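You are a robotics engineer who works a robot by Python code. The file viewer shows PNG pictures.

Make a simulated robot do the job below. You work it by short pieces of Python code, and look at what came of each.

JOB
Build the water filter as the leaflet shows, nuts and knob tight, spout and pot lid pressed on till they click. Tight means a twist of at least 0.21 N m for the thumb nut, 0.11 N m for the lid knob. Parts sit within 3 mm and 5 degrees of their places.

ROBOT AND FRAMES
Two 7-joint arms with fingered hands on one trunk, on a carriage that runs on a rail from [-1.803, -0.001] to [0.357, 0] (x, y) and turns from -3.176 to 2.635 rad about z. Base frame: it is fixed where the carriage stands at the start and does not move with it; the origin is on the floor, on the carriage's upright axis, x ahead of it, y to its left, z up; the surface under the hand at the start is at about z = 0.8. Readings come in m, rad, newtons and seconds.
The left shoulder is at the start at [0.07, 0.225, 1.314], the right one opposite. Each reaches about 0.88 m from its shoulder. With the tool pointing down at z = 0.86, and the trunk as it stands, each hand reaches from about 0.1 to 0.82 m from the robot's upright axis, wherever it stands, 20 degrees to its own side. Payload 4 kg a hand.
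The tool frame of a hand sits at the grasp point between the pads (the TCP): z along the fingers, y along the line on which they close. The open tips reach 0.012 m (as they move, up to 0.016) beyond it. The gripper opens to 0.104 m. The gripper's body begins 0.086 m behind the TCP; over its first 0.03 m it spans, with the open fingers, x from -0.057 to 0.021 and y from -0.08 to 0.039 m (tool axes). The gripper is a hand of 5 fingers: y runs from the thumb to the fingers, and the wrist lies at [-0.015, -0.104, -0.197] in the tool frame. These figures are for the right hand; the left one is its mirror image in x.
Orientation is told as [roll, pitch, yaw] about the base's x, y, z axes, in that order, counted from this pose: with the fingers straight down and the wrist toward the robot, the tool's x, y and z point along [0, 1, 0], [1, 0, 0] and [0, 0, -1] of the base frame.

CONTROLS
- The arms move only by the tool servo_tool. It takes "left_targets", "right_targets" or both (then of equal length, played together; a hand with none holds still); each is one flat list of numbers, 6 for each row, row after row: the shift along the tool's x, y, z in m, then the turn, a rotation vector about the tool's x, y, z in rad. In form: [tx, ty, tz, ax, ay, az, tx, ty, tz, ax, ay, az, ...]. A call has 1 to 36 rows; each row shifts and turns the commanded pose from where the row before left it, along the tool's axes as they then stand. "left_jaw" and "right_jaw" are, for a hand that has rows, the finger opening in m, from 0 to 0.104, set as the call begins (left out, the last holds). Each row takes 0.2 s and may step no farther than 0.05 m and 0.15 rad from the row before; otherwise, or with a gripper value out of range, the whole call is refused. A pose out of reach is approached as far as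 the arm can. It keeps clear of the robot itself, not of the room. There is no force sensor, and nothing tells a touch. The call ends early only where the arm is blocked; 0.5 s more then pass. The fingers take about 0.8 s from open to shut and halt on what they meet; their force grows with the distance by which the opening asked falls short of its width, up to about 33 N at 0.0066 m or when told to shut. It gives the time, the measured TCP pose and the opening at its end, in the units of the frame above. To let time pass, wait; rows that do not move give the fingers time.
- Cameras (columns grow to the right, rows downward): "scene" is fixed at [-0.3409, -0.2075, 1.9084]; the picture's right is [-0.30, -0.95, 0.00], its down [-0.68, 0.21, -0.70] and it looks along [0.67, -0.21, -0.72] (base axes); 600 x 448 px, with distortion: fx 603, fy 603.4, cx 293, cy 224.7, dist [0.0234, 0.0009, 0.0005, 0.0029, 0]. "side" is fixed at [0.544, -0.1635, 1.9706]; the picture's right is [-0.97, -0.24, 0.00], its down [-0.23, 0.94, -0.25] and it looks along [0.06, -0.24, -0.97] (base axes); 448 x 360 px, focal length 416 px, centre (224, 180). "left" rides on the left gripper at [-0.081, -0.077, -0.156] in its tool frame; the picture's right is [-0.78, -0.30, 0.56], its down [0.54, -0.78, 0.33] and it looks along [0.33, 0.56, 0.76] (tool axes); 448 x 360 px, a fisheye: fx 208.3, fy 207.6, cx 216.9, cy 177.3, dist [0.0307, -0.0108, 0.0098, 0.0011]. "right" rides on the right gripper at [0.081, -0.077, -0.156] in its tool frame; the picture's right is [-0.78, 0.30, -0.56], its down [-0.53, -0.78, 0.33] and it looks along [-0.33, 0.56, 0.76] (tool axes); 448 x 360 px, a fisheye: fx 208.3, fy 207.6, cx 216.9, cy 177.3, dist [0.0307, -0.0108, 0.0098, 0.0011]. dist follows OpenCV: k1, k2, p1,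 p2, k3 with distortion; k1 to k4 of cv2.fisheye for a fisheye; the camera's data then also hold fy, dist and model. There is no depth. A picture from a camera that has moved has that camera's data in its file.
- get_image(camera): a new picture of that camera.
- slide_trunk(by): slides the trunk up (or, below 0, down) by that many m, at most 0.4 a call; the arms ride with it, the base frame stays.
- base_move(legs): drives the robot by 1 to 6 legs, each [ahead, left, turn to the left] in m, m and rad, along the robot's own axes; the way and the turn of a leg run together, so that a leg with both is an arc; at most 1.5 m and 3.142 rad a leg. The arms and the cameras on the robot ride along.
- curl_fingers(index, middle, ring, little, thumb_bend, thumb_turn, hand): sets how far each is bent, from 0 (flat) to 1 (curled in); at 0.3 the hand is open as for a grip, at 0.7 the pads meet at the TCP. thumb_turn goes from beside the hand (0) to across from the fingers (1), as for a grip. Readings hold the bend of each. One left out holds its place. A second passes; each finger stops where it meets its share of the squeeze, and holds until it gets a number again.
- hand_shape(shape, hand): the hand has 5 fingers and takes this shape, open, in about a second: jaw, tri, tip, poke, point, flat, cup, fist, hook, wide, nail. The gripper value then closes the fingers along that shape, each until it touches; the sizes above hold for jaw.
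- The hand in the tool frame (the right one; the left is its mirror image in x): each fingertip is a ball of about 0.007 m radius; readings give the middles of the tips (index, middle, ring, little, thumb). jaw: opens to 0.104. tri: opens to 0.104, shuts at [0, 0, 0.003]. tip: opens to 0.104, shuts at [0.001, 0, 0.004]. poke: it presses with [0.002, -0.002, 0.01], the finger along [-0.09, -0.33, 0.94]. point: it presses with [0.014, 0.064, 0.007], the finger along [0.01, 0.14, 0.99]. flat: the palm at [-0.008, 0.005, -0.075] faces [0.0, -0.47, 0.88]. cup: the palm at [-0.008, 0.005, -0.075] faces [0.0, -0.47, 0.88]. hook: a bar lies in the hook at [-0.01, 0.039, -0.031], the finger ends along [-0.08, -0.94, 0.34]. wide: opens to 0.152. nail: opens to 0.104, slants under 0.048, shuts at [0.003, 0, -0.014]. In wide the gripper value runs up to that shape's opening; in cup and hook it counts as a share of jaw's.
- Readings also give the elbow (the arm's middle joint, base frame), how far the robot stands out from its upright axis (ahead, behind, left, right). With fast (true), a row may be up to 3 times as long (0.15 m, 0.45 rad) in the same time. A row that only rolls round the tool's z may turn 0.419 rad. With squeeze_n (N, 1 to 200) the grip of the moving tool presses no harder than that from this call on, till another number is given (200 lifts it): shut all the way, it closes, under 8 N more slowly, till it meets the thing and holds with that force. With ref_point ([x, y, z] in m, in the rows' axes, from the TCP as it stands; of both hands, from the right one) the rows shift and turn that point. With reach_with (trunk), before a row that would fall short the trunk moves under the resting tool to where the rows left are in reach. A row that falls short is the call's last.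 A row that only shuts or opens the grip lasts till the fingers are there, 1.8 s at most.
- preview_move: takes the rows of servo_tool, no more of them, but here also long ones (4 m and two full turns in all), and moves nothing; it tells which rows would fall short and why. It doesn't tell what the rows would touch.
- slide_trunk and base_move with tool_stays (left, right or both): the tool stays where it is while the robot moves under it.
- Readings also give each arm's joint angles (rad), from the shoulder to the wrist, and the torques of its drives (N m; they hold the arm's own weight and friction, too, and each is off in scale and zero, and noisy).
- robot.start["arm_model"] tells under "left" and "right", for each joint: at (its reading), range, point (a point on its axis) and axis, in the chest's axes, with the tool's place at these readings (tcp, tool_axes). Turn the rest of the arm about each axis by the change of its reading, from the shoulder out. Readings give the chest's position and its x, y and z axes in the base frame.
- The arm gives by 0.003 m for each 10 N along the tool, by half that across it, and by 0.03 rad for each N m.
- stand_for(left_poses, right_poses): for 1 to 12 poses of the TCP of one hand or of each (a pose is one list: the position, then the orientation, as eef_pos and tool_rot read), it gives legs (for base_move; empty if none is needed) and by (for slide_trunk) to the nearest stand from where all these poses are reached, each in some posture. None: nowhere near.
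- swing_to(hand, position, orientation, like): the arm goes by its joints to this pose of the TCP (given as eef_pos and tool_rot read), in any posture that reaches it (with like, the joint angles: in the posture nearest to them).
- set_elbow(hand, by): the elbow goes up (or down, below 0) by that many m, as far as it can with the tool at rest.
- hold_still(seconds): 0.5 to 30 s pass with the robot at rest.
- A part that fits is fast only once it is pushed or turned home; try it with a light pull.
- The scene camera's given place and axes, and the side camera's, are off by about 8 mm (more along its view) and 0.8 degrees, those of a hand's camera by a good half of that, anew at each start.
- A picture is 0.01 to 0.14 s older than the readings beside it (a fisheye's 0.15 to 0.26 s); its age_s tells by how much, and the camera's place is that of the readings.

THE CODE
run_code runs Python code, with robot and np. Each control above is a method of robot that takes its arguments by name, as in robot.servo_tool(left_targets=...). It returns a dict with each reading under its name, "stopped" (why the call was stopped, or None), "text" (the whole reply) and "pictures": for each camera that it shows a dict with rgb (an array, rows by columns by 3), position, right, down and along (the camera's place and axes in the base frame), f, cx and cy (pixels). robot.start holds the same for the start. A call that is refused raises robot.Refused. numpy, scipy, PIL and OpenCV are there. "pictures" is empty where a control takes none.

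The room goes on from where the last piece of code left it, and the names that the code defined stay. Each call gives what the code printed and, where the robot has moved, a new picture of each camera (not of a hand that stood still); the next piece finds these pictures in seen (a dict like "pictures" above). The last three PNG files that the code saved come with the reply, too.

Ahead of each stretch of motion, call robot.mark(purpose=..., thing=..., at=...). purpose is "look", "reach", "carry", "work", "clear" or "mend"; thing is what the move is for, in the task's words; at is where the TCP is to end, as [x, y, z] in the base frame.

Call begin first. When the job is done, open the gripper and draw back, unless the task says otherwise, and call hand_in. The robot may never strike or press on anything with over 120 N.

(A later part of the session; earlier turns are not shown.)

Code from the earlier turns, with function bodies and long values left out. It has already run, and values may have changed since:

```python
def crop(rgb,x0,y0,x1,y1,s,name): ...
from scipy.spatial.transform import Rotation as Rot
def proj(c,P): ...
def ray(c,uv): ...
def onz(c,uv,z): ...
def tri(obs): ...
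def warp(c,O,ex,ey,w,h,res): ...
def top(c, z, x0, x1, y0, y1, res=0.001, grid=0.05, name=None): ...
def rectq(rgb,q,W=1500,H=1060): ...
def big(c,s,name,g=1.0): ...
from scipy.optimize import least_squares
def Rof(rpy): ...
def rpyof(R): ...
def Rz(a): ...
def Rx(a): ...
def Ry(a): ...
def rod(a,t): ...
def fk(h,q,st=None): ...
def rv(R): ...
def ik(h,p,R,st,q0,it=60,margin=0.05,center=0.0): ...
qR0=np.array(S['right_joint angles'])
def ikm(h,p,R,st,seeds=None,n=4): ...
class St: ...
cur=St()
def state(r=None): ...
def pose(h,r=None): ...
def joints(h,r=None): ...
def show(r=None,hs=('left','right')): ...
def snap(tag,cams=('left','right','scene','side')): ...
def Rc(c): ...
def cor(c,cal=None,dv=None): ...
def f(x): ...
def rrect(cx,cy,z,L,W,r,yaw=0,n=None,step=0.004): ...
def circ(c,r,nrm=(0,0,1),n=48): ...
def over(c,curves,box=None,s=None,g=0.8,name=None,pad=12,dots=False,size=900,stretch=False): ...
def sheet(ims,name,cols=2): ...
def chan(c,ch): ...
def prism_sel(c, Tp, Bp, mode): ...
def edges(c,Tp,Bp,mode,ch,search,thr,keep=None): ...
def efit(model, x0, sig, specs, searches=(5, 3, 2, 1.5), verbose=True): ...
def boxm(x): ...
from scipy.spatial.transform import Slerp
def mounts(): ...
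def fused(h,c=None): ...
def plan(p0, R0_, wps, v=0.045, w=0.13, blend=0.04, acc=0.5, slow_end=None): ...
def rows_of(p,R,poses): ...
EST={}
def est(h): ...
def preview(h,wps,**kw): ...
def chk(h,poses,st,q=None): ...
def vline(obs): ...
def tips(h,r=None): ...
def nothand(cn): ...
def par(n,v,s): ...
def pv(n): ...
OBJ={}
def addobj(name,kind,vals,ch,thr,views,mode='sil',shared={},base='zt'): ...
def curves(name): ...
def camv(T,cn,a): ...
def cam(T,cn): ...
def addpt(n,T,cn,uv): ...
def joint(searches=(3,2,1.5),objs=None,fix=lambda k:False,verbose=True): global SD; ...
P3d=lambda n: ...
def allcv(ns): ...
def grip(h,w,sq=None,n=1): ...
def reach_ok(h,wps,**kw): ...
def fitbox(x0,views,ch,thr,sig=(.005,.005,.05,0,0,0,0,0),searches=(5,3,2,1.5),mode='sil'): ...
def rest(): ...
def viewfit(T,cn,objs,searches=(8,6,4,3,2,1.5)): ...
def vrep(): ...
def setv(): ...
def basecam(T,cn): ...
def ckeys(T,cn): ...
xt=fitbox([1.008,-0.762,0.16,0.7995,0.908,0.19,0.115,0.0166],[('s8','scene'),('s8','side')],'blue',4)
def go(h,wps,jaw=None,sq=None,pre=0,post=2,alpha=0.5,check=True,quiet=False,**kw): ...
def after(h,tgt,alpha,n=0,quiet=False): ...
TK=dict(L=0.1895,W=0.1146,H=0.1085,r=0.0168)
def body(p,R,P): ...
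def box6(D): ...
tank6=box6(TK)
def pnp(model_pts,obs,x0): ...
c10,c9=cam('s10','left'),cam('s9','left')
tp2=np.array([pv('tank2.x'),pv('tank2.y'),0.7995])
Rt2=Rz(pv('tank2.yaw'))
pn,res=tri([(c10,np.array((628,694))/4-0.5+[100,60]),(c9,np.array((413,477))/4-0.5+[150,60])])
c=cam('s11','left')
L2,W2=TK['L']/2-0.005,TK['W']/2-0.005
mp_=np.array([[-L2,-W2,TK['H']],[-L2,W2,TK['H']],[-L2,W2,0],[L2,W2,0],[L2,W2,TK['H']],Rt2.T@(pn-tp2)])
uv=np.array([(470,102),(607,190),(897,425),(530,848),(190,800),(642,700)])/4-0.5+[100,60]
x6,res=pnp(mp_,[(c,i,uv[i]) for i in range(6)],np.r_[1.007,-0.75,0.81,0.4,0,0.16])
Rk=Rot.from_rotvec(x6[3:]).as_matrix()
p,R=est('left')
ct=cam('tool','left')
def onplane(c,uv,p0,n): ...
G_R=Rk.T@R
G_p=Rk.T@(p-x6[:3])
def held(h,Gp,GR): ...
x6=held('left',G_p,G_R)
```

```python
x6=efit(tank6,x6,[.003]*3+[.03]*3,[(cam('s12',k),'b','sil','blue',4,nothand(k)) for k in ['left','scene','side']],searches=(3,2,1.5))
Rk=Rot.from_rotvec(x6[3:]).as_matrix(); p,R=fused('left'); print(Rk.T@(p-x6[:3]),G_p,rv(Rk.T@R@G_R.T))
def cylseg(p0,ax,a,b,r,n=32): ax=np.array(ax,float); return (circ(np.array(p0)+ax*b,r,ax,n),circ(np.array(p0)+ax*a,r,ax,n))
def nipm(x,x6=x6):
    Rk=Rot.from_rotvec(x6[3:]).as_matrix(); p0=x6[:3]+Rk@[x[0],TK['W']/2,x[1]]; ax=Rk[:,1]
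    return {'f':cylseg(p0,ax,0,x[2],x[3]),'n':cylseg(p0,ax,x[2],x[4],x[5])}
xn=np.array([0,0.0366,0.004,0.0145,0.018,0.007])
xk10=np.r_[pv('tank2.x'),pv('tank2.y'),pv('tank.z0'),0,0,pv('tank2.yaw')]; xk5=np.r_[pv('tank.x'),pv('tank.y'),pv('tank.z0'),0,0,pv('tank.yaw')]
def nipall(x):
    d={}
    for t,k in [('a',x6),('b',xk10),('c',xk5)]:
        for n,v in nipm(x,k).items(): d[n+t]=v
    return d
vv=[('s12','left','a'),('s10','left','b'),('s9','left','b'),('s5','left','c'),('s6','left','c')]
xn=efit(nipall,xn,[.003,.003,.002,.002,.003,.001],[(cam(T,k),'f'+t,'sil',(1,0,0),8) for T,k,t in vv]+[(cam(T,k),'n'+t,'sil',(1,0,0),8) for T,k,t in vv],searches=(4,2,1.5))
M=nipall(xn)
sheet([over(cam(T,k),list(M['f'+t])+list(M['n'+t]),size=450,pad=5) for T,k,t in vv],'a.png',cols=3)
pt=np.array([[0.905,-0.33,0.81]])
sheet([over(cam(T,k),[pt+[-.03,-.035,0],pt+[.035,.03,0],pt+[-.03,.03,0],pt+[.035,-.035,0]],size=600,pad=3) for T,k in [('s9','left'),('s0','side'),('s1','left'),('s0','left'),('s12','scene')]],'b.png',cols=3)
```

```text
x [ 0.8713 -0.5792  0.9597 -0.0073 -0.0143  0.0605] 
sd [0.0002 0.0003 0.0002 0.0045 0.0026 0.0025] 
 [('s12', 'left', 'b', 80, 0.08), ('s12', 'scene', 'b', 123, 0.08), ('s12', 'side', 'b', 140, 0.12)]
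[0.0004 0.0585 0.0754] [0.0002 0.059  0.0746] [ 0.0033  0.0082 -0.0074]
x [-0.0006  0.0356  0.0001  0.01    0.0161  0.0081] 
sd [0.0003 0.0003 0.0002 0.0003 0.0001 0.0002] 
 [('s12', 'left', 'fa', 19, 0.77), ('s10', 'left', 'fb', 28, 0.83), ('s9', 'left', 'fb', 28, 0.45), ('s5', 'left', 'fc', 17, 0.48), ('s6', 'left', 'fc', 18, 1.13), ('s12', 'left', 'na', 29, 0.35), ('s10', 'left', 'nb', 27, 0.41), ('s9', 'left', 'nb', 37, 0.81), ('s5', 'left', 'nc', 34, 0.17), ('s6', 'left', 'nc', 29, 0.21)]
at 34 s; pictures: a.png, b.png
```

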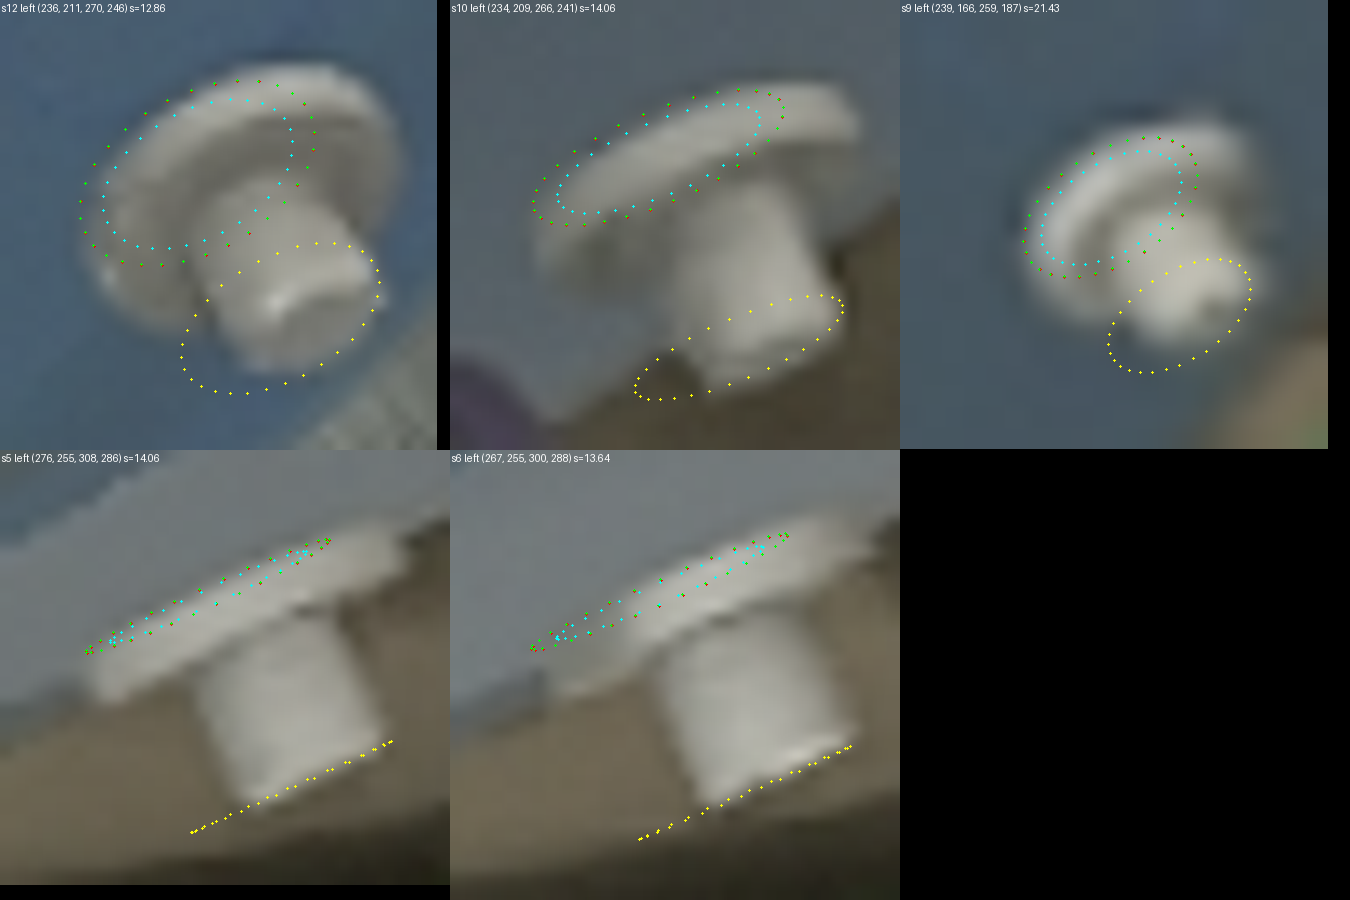

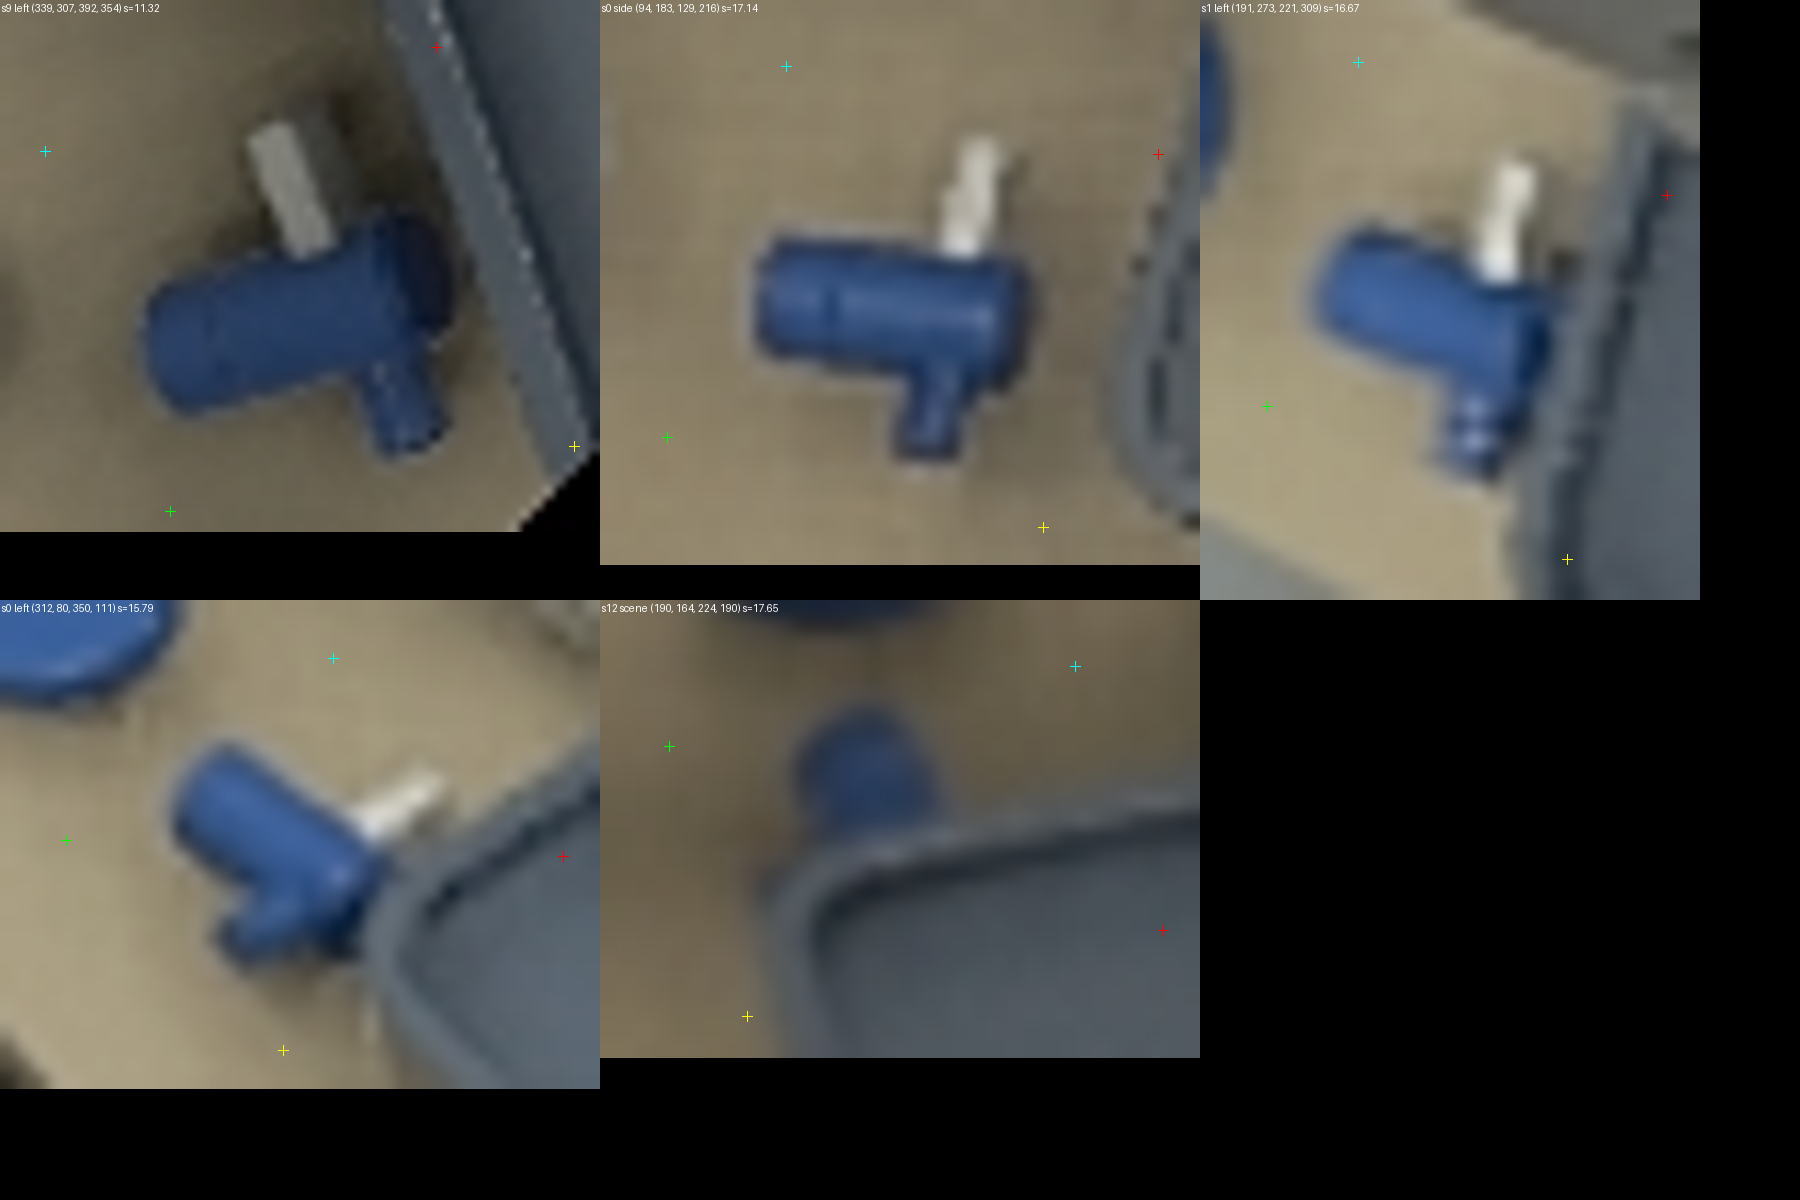

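```python
xn=efit(nipall,[0,0.030,0.003,0.013,0.015,0.006],[.001,.003,.001,.001,.002,.0005],[(cam(T,k),'f'+t,'sil',(1,0,0),8) for T,k,t in vv]+[(cam(T,k),'n'+t,'sil',(1,0,0),8) for T,k,t in vv],searches=(2,1.5,1.5))
M=nipall(xn)
sheet([over(cam(T,k),list(M['f'+t])+list(M['n'+t]),size=450,pad=5) for T,k,t in vv],'a.png',cols=3)
# spout frame: origin at the middle of the socket end, x = a (toward the socket), z = u (lever), y = u x a
SP=dict(Lb=0.042,rb=0.010,dn=0.031,rn=0.0055,ln=0.024,dl=0.030,tl=0.006,wl=0.016,hl=0.028)
def spout_local(D):
    b=cylseg([0,0,0],[1,0,0],-D['Lb'],0,D['rb']); n=cylseg([-D['dn'],0,0],[0,0,-1],0.009,D['ln'],D['rn'],n=20)
    l=(rrect(-D['dl'],0,D['hl'],D['tl'],D['wl'],0.0005)[::4],rrect(-D['dl'],0,0.009,D['tl'],D['wl'],0.0005)[::4])
    return {'b':b,'n':n,'l':l}
def spout6(x,D=None):
    R=Rot.from_rotvec(x[3:6]).as_matrix(); return {k:(body(x[:3],R,v[0]),body(x[:3],R,v[1])) for k,v in spout_local(D or SP).items()}
def Rsp(yaw,roll): return Rz(yaw)@Rx(np.pi/2+roll)
def spm(x):
    D=dict(zip(SP,x[5:])); return spout6(np.r_[x[:3],rv(Rsp(x[3],x[4]))],D)
vs=[('s9','left'),('s0','side'),('s1','left'),('s0','left'),('s8','left')]
def spspecs(vs): return [(cam(T,k),p_,'sil',ch,th) for T,k in vs for p_,ch,th in [('b','blue',10),('n','blue',10),('l','white',6)]]
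xsp=efit(spm,[0.931,-0.331,0.81,0.1,0]+list(SP.values()),[.005,.005,.001,.1,.05,.003,.001,.003,.001,.003,.003,.001,.004,.003],spspecs(vs),searches=(4,2,1.5))
sheet([over(cam(T,k),[a for v in spm(xsp).values() for a in v],size=600,pad=5) for T,k in vs],'b.png',cols=3)
```

```text
x [-0.0004  0.0313  0.0042  0.0125  0.0159  0.0052] 
sd [0.0002 0.0002 0.0002 0.0002 0.0001 0.0001] 
 [('s12', 'left', 'fa', 31, 0.16), ('s10', 'left', 'fb', 17, 0.52), ('s9', 'left', 'fb', 32, 0.19), ('s5', 'left', 'fc', 32, 0.41), ('s6', 'left', 'fc', 24, 0.25), ('s12', 'left', 'na', 36, 0.36), ('s10', 'left', 'nb', 30, 0.39), ('s9', 'left', 'nb', 38, 0.47), ('s5', 'left', 'nc', 32, 0.4), ('s6', 'left', 'nc', 33, 0.2)]
x [ 0.9293 -0.3276  0.8102  0.1208  0.0505  0.037   0.0097  0.0297  0.0052  0.0241  0.0282  0.005   0.005   0.0281] 
sd [0.0003 0.0003 0.0004 0.0128 0.0236 0.0006 0.0002 0.0005 0.0003 0.0004 0.0005 0.0006 0.0011 0.0003] 
 [('s9', 'left', 'b', 30, 0.06), ('s9', 'left', 'n', 15, 0.2), ('s9', 'left', 'l', 36, 0.12), ('s0', 'side', 'b', 45, 0.14), ('s0', 'side', 'n', 15, 0.09), ('s0', 'side', 'l', 36, 0.33), ('s1', 'left', 'b', 44, 0.15), ('s1', 'left', 'n', 17, 0.18), ('s1', 'left', 'l', 36, 0.07), ('s0', 'left', 'b', 44, 0.24), ('s0', 'left', 'n', 16, 0.17), ('s0', 'left', 'l', 36, 0.48), ('s8', 'left', 'b', 31, 0.1), ('s8', 'left', 'n', 14, 0.16), ('s8', 'left', 'l', 36, 0.12)]
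at 34 s; pictures: a.png, b.png
```

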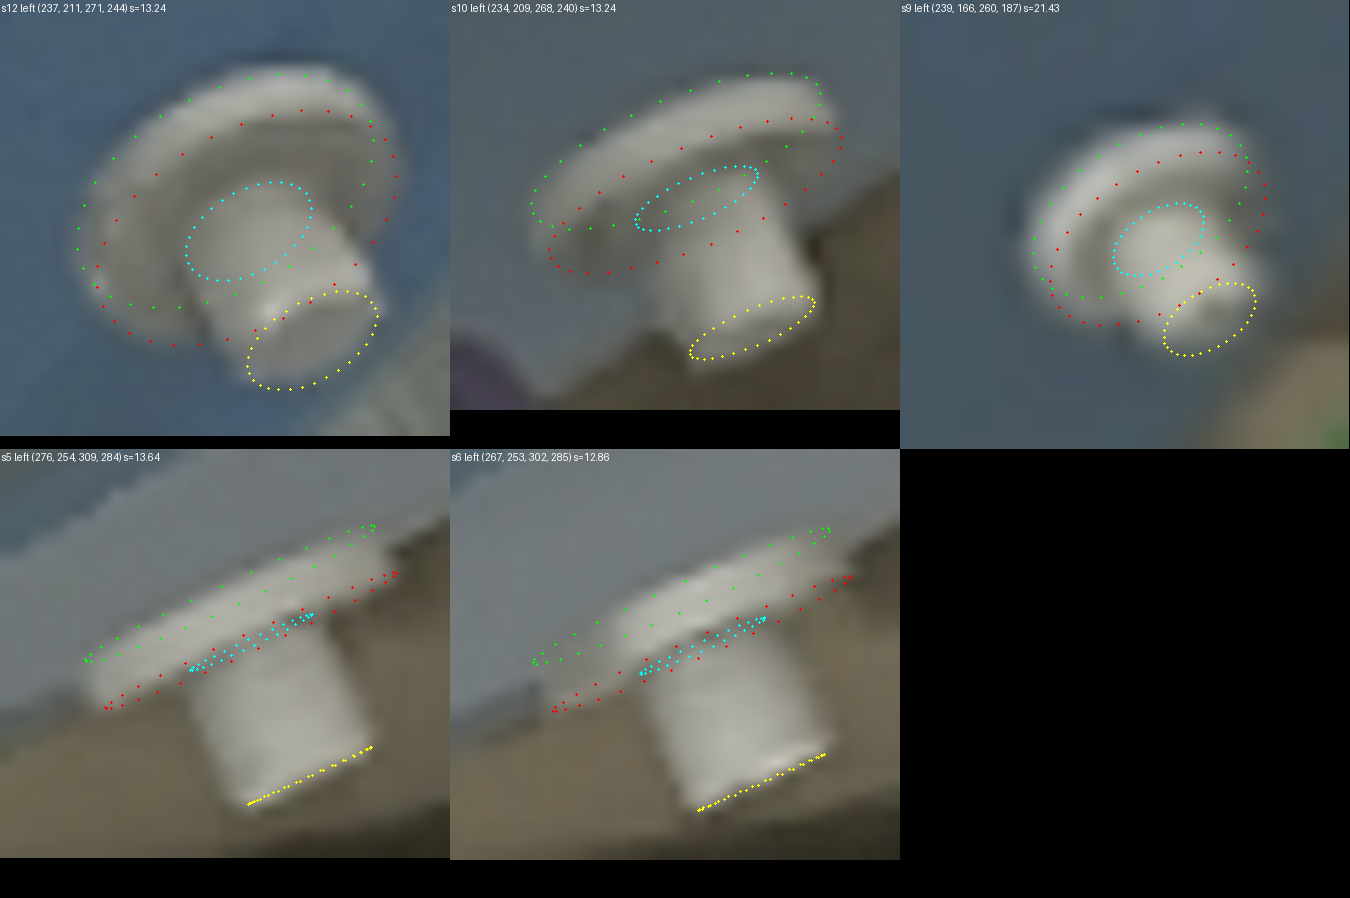

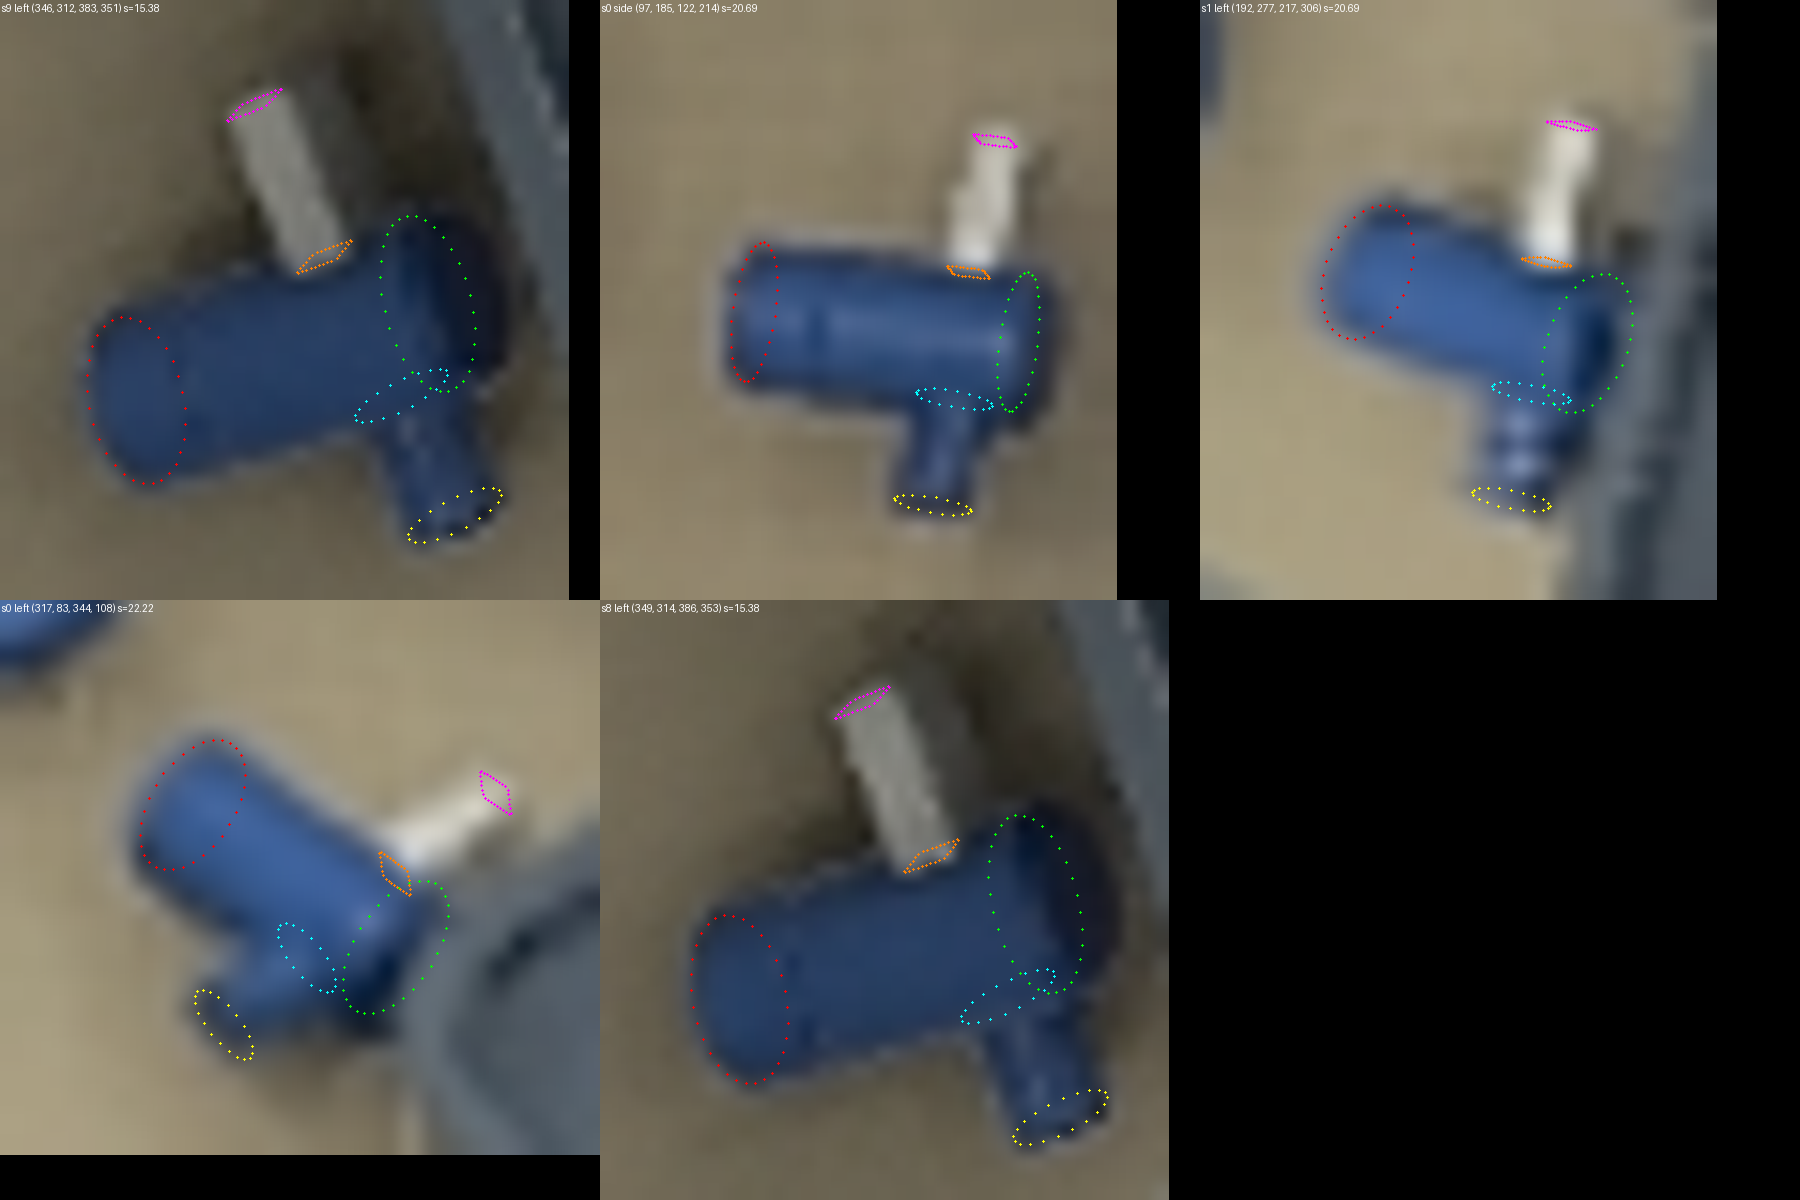

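```python
def spR(psi,rho):
    a=Rz(psi)@[1,0,0]; u=Rz(psi)@Rx(rho)@[0,-1,0]; return a,u
def RL(a,u): return np.array([a,u,np.cross(a,u)]).T
def RR_(a,u,beta=0):
    z=a*np.cos(beta)-u*np.sin(beta); y=np.cross(u,a); return np.array([np.cross(y,z),y,z]).T
def track(h,poses,st,q,n=8,verbose=True):
    p,R=fk(h,q,st)[:2]; worst=0; out=[]
    for p2,R2 in poses:
        sl=Slerp([0,1],Rot.from_matrix([R,R2])); w=0; zmin=9
        for t in np.linspace(0,1,n+1)[1:]:
            q,e,er,pts=ik(h,p+(np.array(p2)-p)*t,sl(t).as_matrix(),st,q,center=0.05,it=25); w=max(w,e+.2*er)
        p,R=np.array(p2),R2; out.append((w,q.copy(),pts))
        if verbose: print(' ',h,np.round(p2,3),'err %.3f'%w,np.round(q,2),'elbow',np.round(pts[3],2),'wrist',np.round(pts[5],2))
    return out
for st in [(0.357,-0.8,1.27),(0.357,-0.6,1.3)]:
  print(st)
  qL=ikm('left',*est('left'),st,seeds=[joints('left')])[0]
  for psi,rho,ph in [(-0.3,-0.4,(0.84,-0.33,1.12)),(-0.6,-0.6,(0.78,-0.33,1.10))]:
    a,u=spR(psi,rho); ph=np.array(ph); af,uf=spR(-np.pi/2,-np.pi/2)
    print(psi,rho)
    track('left',[((0.756,-0.308,0.924),G_R),((0.918,-0.329,0.811),RL(*spR(0.12,0))),(ph+0.02*a,RL(a,u)),((0.76,-0.424,0.905),Rof([0,0,-np.pi/2])),((1.07,-0.33,0.83),Rof([0,0,-0.8]))],st,qL)
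    track('right',[((0.55,-0.33,1.1),Rof([0,-0.5,-0.5])),(ph-0.06*a,RR_(a,u)),(ph,RR_(a,u)),((0.756,-0.2,1.0),RR_(af,uf,0.1)),((0.756,-0.275,0.881),RR_(af,uf,0.1))],st,qR0)
```

```text
(0.357, -0.8, 1.27)
-0.3 -0.4
  left [ 0.756 -0.308  0.924] err 0.000 [ 0.65  0.79 -1.07  2.07  0.58 -0.79  0.12] elbow [0.84 0.15 1.08] wrist [ 0.76 -0.16  1.09]
  left [ 0.918 -0.329  0.811] err 0.000 [ 0.74  0.59 -0.98  1.3   1.   -0.8  -0.14] elbow [0.84 0.08 1.06] wrist [ 0.92 -0.22  1.01]
  left [ 0.859 -0.336  1.12 ] err 0.000 [ 0.93  0.78 -0.69  1.75  1.56 -1.03 -0.42] elbow [0.88 0.12 1.13] wrist [ 0.92 -0.18  1.26]
  left [ 0.76  -0.424  0.905] err 0.000 [ 0.91  0.38 -1.13  1.54  0.81 -1.05  0.24] elbow [ 0.83 -0.    1.08] wrist [ 0.77 -0.32  1.1 ]
  left [ 1.07 -0.33  0.83] err 0.000 [ 0.9   0.47 -0.91  0.88  0.71 -0.8   0.37] elbow [0.84 0.02 1.09] wrist [ 1.01 -0.24  1.03]
  right [ 0.55 -0.33  1.1 ] err 0.138 [ 1.01  0.47 -1.05  2.46  0.46 -1.96  1.09] elbow [ 0.33 -0.5   1.11] wrist [ 0.49 -0.27  1.27]
  right [ 0.783 -0.312  1.12 ] err 0.115 [ 0.56  0.42 -1.17  1.88 -1.82 -0.6   1.87] elbow [ 0.28 -0.42  1.01] wrist [ 0.58 -0.31  1.03]
  right [ 0.84 -0.33  1.12] err 0.000 [ 0.82  0.35 -1.37  1.67 -1.7  -0.75  1.94] elbow [ 0.34 -0.45  1.05] wrist [ 0.64 -0.32  1.03]
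  right [ 0.756 -0.2    1.   ] err 0.000 [ 0.19 -0.33 -1.29  1.49 -1.37 -1.49 -0.24] elbow [ 0.38 -0.16  0.96] wrist [ 0.65 -0.01  1.03]
  right [ 0.756 -0.275  0.881] err 0.000 [ 0.2  -0.2  -1.2   1.27 -1.38 -1.32  0.08] elbow [ 0.36 -0.2   0.95] wrist [ 0.65 -0.08  0.92]
-0.6 -0.6
  left [ 0.756 -0.308  0.924] err 0.000 [ 0.65  0.79 -1.07  2.07  0.58 -0.79  0.12] elbow [0.84 0.15 1.08] wrist [ 0.76 -0.16  1.09]
  left [ 0.918 -0.329  0.811] err 0.000 [ 0.74  0.59 -0.98  1.3   1.   -0.8  -0.14] elbow [0.84 0.08 1.06] wrist [ 0.92 -0.22  1.01]
  left [ 0.797 -0.341  1.1  ] err 0.000 [ 0.75  0.65 -0.56  1.71  1.81 -1.08 -0.82] elbow [0.85 0.1  1.08] wrist [ 0.92 -0.19  1.2 ]
  left [ 0.76  -0.424  0.905] err 0.000 [ 0.87  0.36 -1.08  1.54  0.78 -1.08  0.21] elbow [ 0.82 -0.    1.07] wrist [ 0.77 -0.32  1.1 ]
  left [ 1.07 -0.33  0.83] err 0.000 [ 0.89  0.46 -0.89  0.88  0.69 -0.81  0.36] elbow [0.84 0.02 1.09] wrist [ 1.01 -0.24  1.03]
  right [ 0.55 -0.33  1.1 ] err 0.138 [ 1.01  0.47 -1.05  2.46  0.46 -1.96  1.09] elbow [ 0.33 -0.5   1.11] wrist [ 0.49 -0.27  1.27]
  right [ 0.73  -0.296  1.1  ] err 0.117 [ 0.38  0.43 -1.19  2.05 -1.63 -0.71  1.19] elbow [ 0.24 -0.38  0.98] wrist [ 0.53 -0.24  1.02]
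  right [ 0.78 -0.33  1.1 ] err 0.000 [ 0.52  0.38 -1.19  1.88 -1.6  -0.7   1.3 ] elbow [ 0.28 -0.4   0.99] wrist [ 0.58 -0.28  1.02]
  right [ 0.756 -0.2    1.   ] err 0.000 [ 0.14 -0.35 -1.26  1.49 -1.41 -1.44 -0.25] elbow [ 0.38 -0.15  0.96] wrist [ 0.65 -0.01  1.03]
  right [ 0.756 -0.275  0.881] err 0.000 [ 0.2  -0.2  -1.19  1.27 -1.38 -1.31  0.08] elbow [ 0.36 -0.2   0.95] wrist [ 0.65 -0.08  0.92]
(0.357, -0.6, 1.3)
-0.3 -0.4
  left [ 0.756 -0.308  0.924] err 0.000 [ 0.71  0.54 -1.17  1.85  0.66 -0.75 -0.08] elbow [0.8  0.16 1.08] wrist [ 0.76 -0.16  1.09]
  left [ 0.918 -0.329  0.811] err 0.000 [ 0.83  0.25 -1.04  0.96  1.05 -0.77 -0.39] elbow [0.79 0.06 1.08] wrist [ 0.92 -0.22  1.01]
  left [ 0.859 -0.336  1.12 ] err 0.000 [ 1.    0.47 -0.8   1.54  1.52 -1.06 -0.55] elbow [0.84 0.11 1.14] wrist [ 0.92 -0.18  1.26]
  left [ 0.76  -0.424  0.905] err 0.000 [ 0.94  0.1  -1.22  1.26  0.84 -0.96  0.08] elbow [0.78 0.   1.1 ] wrist [ 0.77 -0.32  1.1 ]
  left [ 1.07 -0.33  0.83] err 0.007 [ 1.09 -0.02 -0.95  0.19  0.9  -0.55 -0.03] elbow [ 0.78 -0.05  1.15] wrist [ 1.   -0.24  1.03]
  right [ 0.55 -0.33  1.1 ] err 0.167 [-0.84 -0.35 -0.02  2.46  1.2  -0.34 -1.42] elbow [ 0.17 -0.    1.07] wrist [ 0.38 -0.24  1.06]
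  right [ 0.783 -0.312  1.12 ] err 0.130 [ 0.14  0.42 -0.72  1.95  0.84  0.45 -1.  ] elbow [ 0.27 -0.36  0.99] wrist [ 0.58 -0.31  1.03]
  right [ 0.84 -0.33  1.12] err 0.000 [ 0.29  0.34 -0.73  1.76  0.8   0.45 -0.91] elbow [ 0.32 -0.37  0.99] wrist [ 0.64 -0.32  1.03]
  right [ 0.756 -0.2    1.   ] err 0.000 [ 0.03 -0.28 -1.06  1.54 -1.56 -1.4  -0.19] elbow [ 0.37 -0.14  0.98] wrist [ 0.65 -0.01  1.03]
  right [ 0.756 -0.275  0.881] err 0.000 [ 0.16 -0.1  -1.07  1.31 -1.42 -1.38  0.15] elbow [ 0.37 -0.22  0.97] wrist [ 0.65 -0.08  0.92]
-0.6 -0.6
  left [ 0.756 -0.308  0.924] err 0.000 [ 0.71  0.54 -1.17  1.85  0.66 -0.75 -0.08] elbow [0.8  0.16 1.08] wrist [ 0.76 -0.16  1.09]
  left [ 0.918 -0.329  0.811] err 0.000 [ 0.83  0.25 -1.04  0.96  1.05 -0.77 -0.39] elbow [0.79 0.06 1.08] wrist [ 0.92 -0.22  1.01]
  left [ 0.797 -0.341  1.1  ] err 0.000 [ 0.85  0.37 -0.69  1.49  1.77 -1.14 -0.95] elbow [0.81 0.1  1.1 ] wrist [ 0.92 -0.19  1.2 ]
  left [ 0.76  -0.424  0.905] err 0.000 [ 0.92  0.09 -1.19  1.26  0.83 -0.97  0.06] elbow [0.78 0.   1.1 ] wrist [ 0.77 -0.32  1.1 ]
  left [ 1.07 -0.33  0.83] err 0.007 [ 1.09 -0.02 -0.95  0.19  0.89 -0.55 -0.03] elbow [ 0.78 -0.05  1.15] wrist [ 1.   -0.24  1.03]
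  right [ 0.55 -0.33  1.1 ] err 0.167 [-0.84 -0.35 -0.02  2.46  1.2  -0.34 -1.42] elbow [ 0.17 -0.    1.07] wrist [ 0.38 -0.24  1.06]
  right [ 0.73  -0.296  1.1  ] err 0.130 [-0.38 -0.18 -0.28  2.09 -0.84  0.41 -0.05] elbow [ 0.24 -0.11  0.98] wrist [ 0.53 -0.24  1.02]
  right [ 0.78 -0.33  1.1 ] err 0.000 [-0.14 -0.01 -0.37  1.95 -0.25  0.27 -0.5 ] elbow [ 0.27 -0.2   0.96] wrist [ 0.58 -0.28  1.02]
  right [ 0.756 -0.2    1.   ] err 0.063 [-0.2  -0.35 -0.84  1.48  1.11  1.09 -2.95] elbow [ 0.32 -0.09  0.99] wrist [ 0.63 -0.01  0.98]
  right [ 0.756 -0.275  0.881] err 0.054 [-0.12 -0.33 -0.63  1.31  1.23  1.   -2.95] elbow [ 0.34 -0.11  0.98] wrist [ 0.65 -0.08  0.92]
at 34 s; pictures: none, as the robot has not moved
```

```python
cur.r=robot.slide_trunk(by=0.10,tool_stays='left'); show()
if not cur.r['stopped']:
    cur.r=robot.base_move(legs=[[0,0,1.08]],tool_stays='left'); show()
EST.clear()
P13=snap('s13')
```

```text
t 36.2 stopped None base [0.3545, -0.0012, -1.833] chest z 1.2729
  left [0.867, -0.5213, 1.0344] [0.264, -0.238, -1.788] w 0.0002 jaw q [0.239, 2.173, -1.143, 1.969, 2.171, 0.269, -0.44] elb [0.8458, -0.1685, 1.4476] tq [5.34, 16.56, 4.61, -3.62, 0.11, 1.53, 0.27]
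  right [-0.1097, -0.2129, 1.0319] [0.001, 0.003, -1.831] w 0.1035 jaw q [-0.532, 0.723, 0.824, 2.51, 1.019, -1.543, 0.211] elb [-0.0784, 0.1591, 1.054] tq [0.63, 8.25, 5.56, 3.11, -0.05, 0.74, 0.25]
t 41.5 stopped None base [0.3569, -0.0026, -1.24] chest z 1.2761
  left [0.8693, -0.519, 1.0345] [0.266, -0.241, -1.78] w 0.0002 jaw q [-0.902, 2.522, 0.185, 1.689, 2.517, 0.218, -0.529] elb [0.849, -0.1472, 1.4304] tq [18.15, 5.2, 3.86, -5.59, 0.01, 1.7, 0.16]
  right [0.0873, -0.4354, 1.0328] [0.001, 0.002, -1.239] w 0.1035 jaw q [-0.536, 0.717, 0.82, 2.51, 1.012, -1.538, 0.206] elb [-0.0946, -0.1087, 1.0563] tq [-0.41, 7.18, 5.18, 3.14, -0.11, 0.82, 0.2]
at 41 s; pictures: scene, right, side
```

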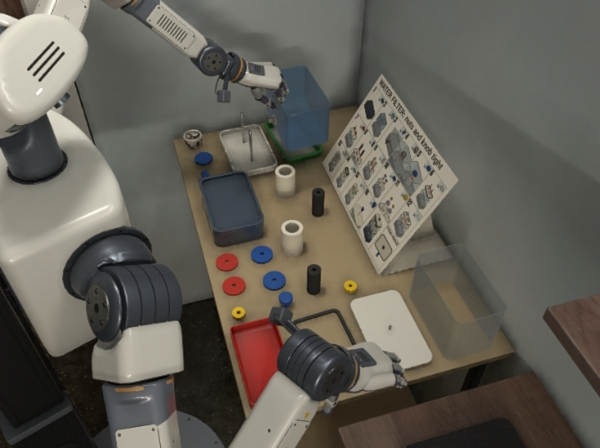

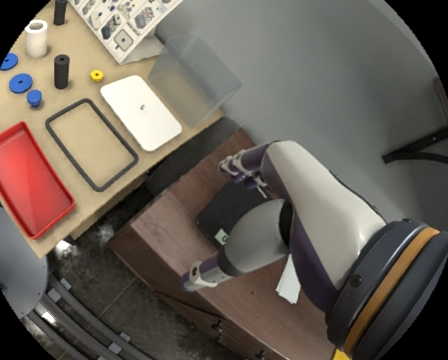

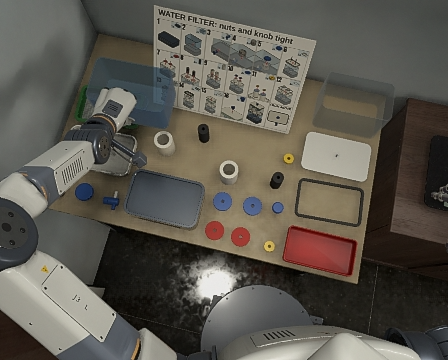

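```python
print([l for l in cur.r['text'].split('\n') if ':' not in l[:32]])
cur.r=robot.set_elbow(hand='left',by=-0.3); show(hs=['left']); print([l for l in cur.r['text'].split('\n') if ':' not in l[:32]])
```

```text
[]
t 42.4 stopped None base [0.3569, -0.0026, -1.24] chest z 1.2759
  left [0.8694, -0.5191, 1.0341] [0.266, -0.241, -1.78] w 0.0002 jaw q [-0.909, 2.491, 0.218, 1.689, 2.618, 0.201, -0.66] elb [0.8581, -0.1405, 1.4273] tq [19.57, 4.85, 4.58, -5.18, -0.04, 1.54, 0.24]
['left hand out of reach, approached as far as the arm can: row 1']
at 42 s; pictures: scene, side
```

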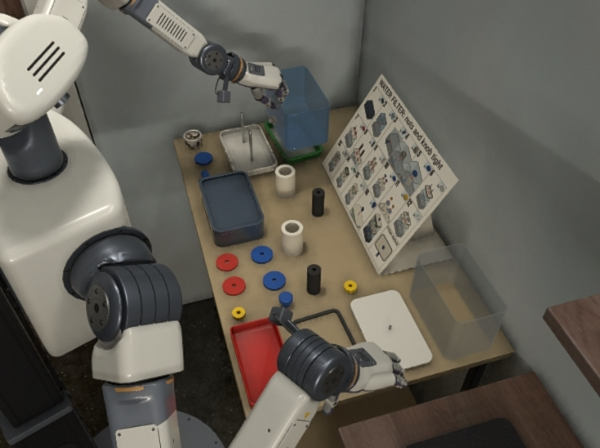

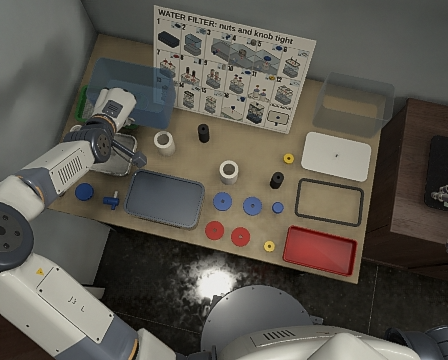

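```python
EST.clear(); p,R=est('left')
pf=np.array([pv('stand.x'),pv('stand.y'),0.848])+G_p
wp=[(pf+[0.03,-0.06,0.10],G_R),(pf+[0,0,0.04],G_R),(pf,G_R)]
print(preview('left',wp,v=0.03))
q=joints('left'); st=state()
track('left',wp,st,q)
for tgt in [(p,R),(pf+[0.05,-0.08,0.10],G_R)]:
  for seed in [[0.6,0.9,-0.9,1.9,0.8,-0.8,0.2],[0.2,1.5,-0.6,1.9,1.3,-0.5,0.3],[-0.3,1.9,-0.2,1.9,1.8,-0.3,0.1]]:
    q2,e,er,pts=ik('left',*tgt,st,seed); dev=[]
    for t in np.linspace(0,1,11):
        pp,RR,_,_=fk('left',q+(q2-q)*t,st); Rk=RR@G_R.T; dev.append((np.degrees(np.arccos(Rk[2,2])),pp[2],pp[0],pp[1]))
    dev=np.array(dev); print(np.round(q2,2),e,'elb',pts[3],'tilt max',dev[:,0].max(),'range',dev[:,1:].min(0),dev[:,1:].max(0))
```

```text
every row is in reach
left fingertips at the last pose, as now bent (base frame): [[0.75, -0.313, 0.92], [0.767, -0.314, 0.925], [0.781, -0.315, 0.932], [0.795, -0.315, 0.946], [0.759, -0.302, 0.92]]
  left [ 0.786 -0.367  1.023] err 0.000 [-0.64  2.44 -0.1   2.29  2.62  0.57 -0.81] elbow [ 0.86 -0.08  1.47] wrist [ 0.79 -0.22  1.19]
  left [ 0.756 -0.307  0.963] err 0.000 [-0.84  2.21 -0.08  2.4   2.62  0.77 -1.11] elbow [ 0.9  -0.06  1.4 ] wrist [ 0.76 -0.16  1.13]
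  left [ 0.756 -0.307  0.923] err 0.000 [-1.05  2.17  0.04  2.32  2.57  0.82 -1.14] elbow [ 0.91 -0.07  1.35] wrist [ 0.76 -0.16  1.09]
[ 0.84  0.99 -0.81  1.69  0.95 -0.84  0.01] 1.1446535144081626e-05 elb [ 0.9054 -0.051   1.1547] tilt max 7.15424785559862 range [ 0.9979  0.8691 -0.5186] [ 1.099   1.0432 -0.3391]
[ 0.72  0.91 -0.61  1.69  0.91 -0.93 -0.08] 6.501737872283745e-06 elb [ 0.8908 -0.0551  1.1238] tilt max 5.812715357871731 range [ 0.9987  0.8691 -0.5186] [ 1.0946  1.0327 -0.3474]
[-1.1   2.21  0.66  1.69  0.76 -0.26  0.89] 3.04193540741312e-05 elb [ 0.9081 -0.0917  1.3573] tilt max 7.595682833715851 range [ 1.0159  0.8241 -0.5186] [ 1.0351  0.8711 -0.5045]
[ 0.5   1.37 -0.72  2.19  0.79 -0.71  0.35] 4.327267725629054e-05 elb [0.9218 0.0641 1.211 ] tilt max 9.853693662713244 range [ 1.0046  0.8065 -0.5186] [ 1.0629  0.9436 -0.3204]
[ 0.37  1.32 -0.56  2.19  0.81 -0.74  0.29] 4.368896888525075e-06 elb [0.9178 0.0664 1.1949] tilt max 10.110782047765966 range [ 1.0043  0.8065 -0.5186] [ 1.0574  0.9311 -0.3276]
[-0.92  1.83  0.52  2.19  0.51 -0.47  0.88] 0.0001492856985282268 elb [0.9292 0.0308 1.3203] tilt max 14.498234848184655 range [ 0.9894  0.7881 -0.5186] [ 1.0351  0.8711 -0.3838]
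at 42 s; pictures: scene, side
```

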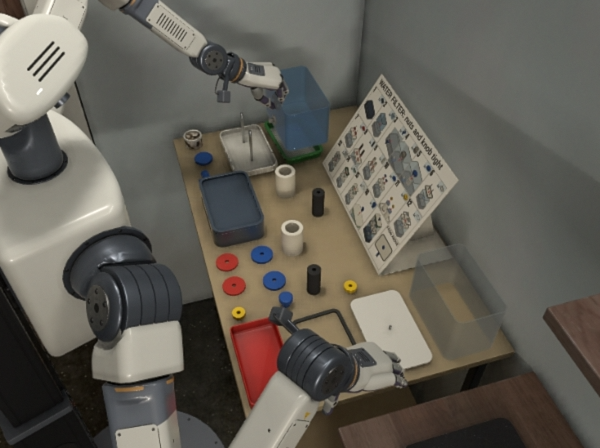

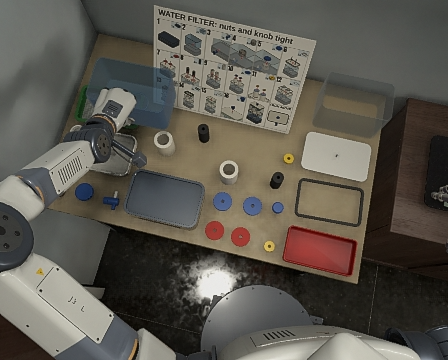

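```python
G_p=np.array([0.0003,0.0587,0.075])
pf=np.array([pv('stand.x'),pv('stand.y'),0.848])+G_p
robot.mark(purpose='carry',thing='lower tank',at=list(pf))
go('left',[(pf+[0.02,-0.04,0.085],G_R),(pf+[0,0,0.024],G_R)],v=0.035,post=4,slow_end=0.3)
P14=snap('s14')
x6=held('left',G_p,G_R)
x6=efit(tank6,x6,[.003]*3+[.03]*3,[(cam('s14',k),'b','sil','blue',4,nothand(k)) for k in ['left','scene','side']],searches=(3,2,1.5))
over(cam('s14','left'),list(tank6(x6)['b'])+allcv(['stand']),box=(130,60,400,360),s=4.5,name='a.png')
over(cam('s3','left'),allcv(['stand']),box=(240,300,400,360),s=9,name='b.png')
over(cam('s9','left'),allcv(['stand']),box=(355,220,448,360),s=8,name='c.png')
```

```text
left 14 rows; at [ 0.7571 -0.309   0.9498] err mm [ 0.6 -1.4  2.8] rot [-1. -0.  3.] w 0.0002 q [-0.908, 2.297, -0.084, 2.375, 2.555, 0.843, -0.997] elb [0.8945, -0.0897, 1.3943] tq [12.79, 6.23, 3.45, 0.07, -0.58, 1.34, 0.14]
x [ 0.7593 -0.3688  0.8732 -0.0347 -0.0296 -0.0269] 
sd [0.0003 0.0003 0.0002 0.0037 0.003  0.0026] 
 [('s14', 'left', 'b', 84, 0.15), ('s14', 'scene', 'b', 137, 0.33), ('s14', 'side', 'b', 119, 0.23)]
at 45 s; pictures: scene, left, side, a.png, b.png, c.png
```

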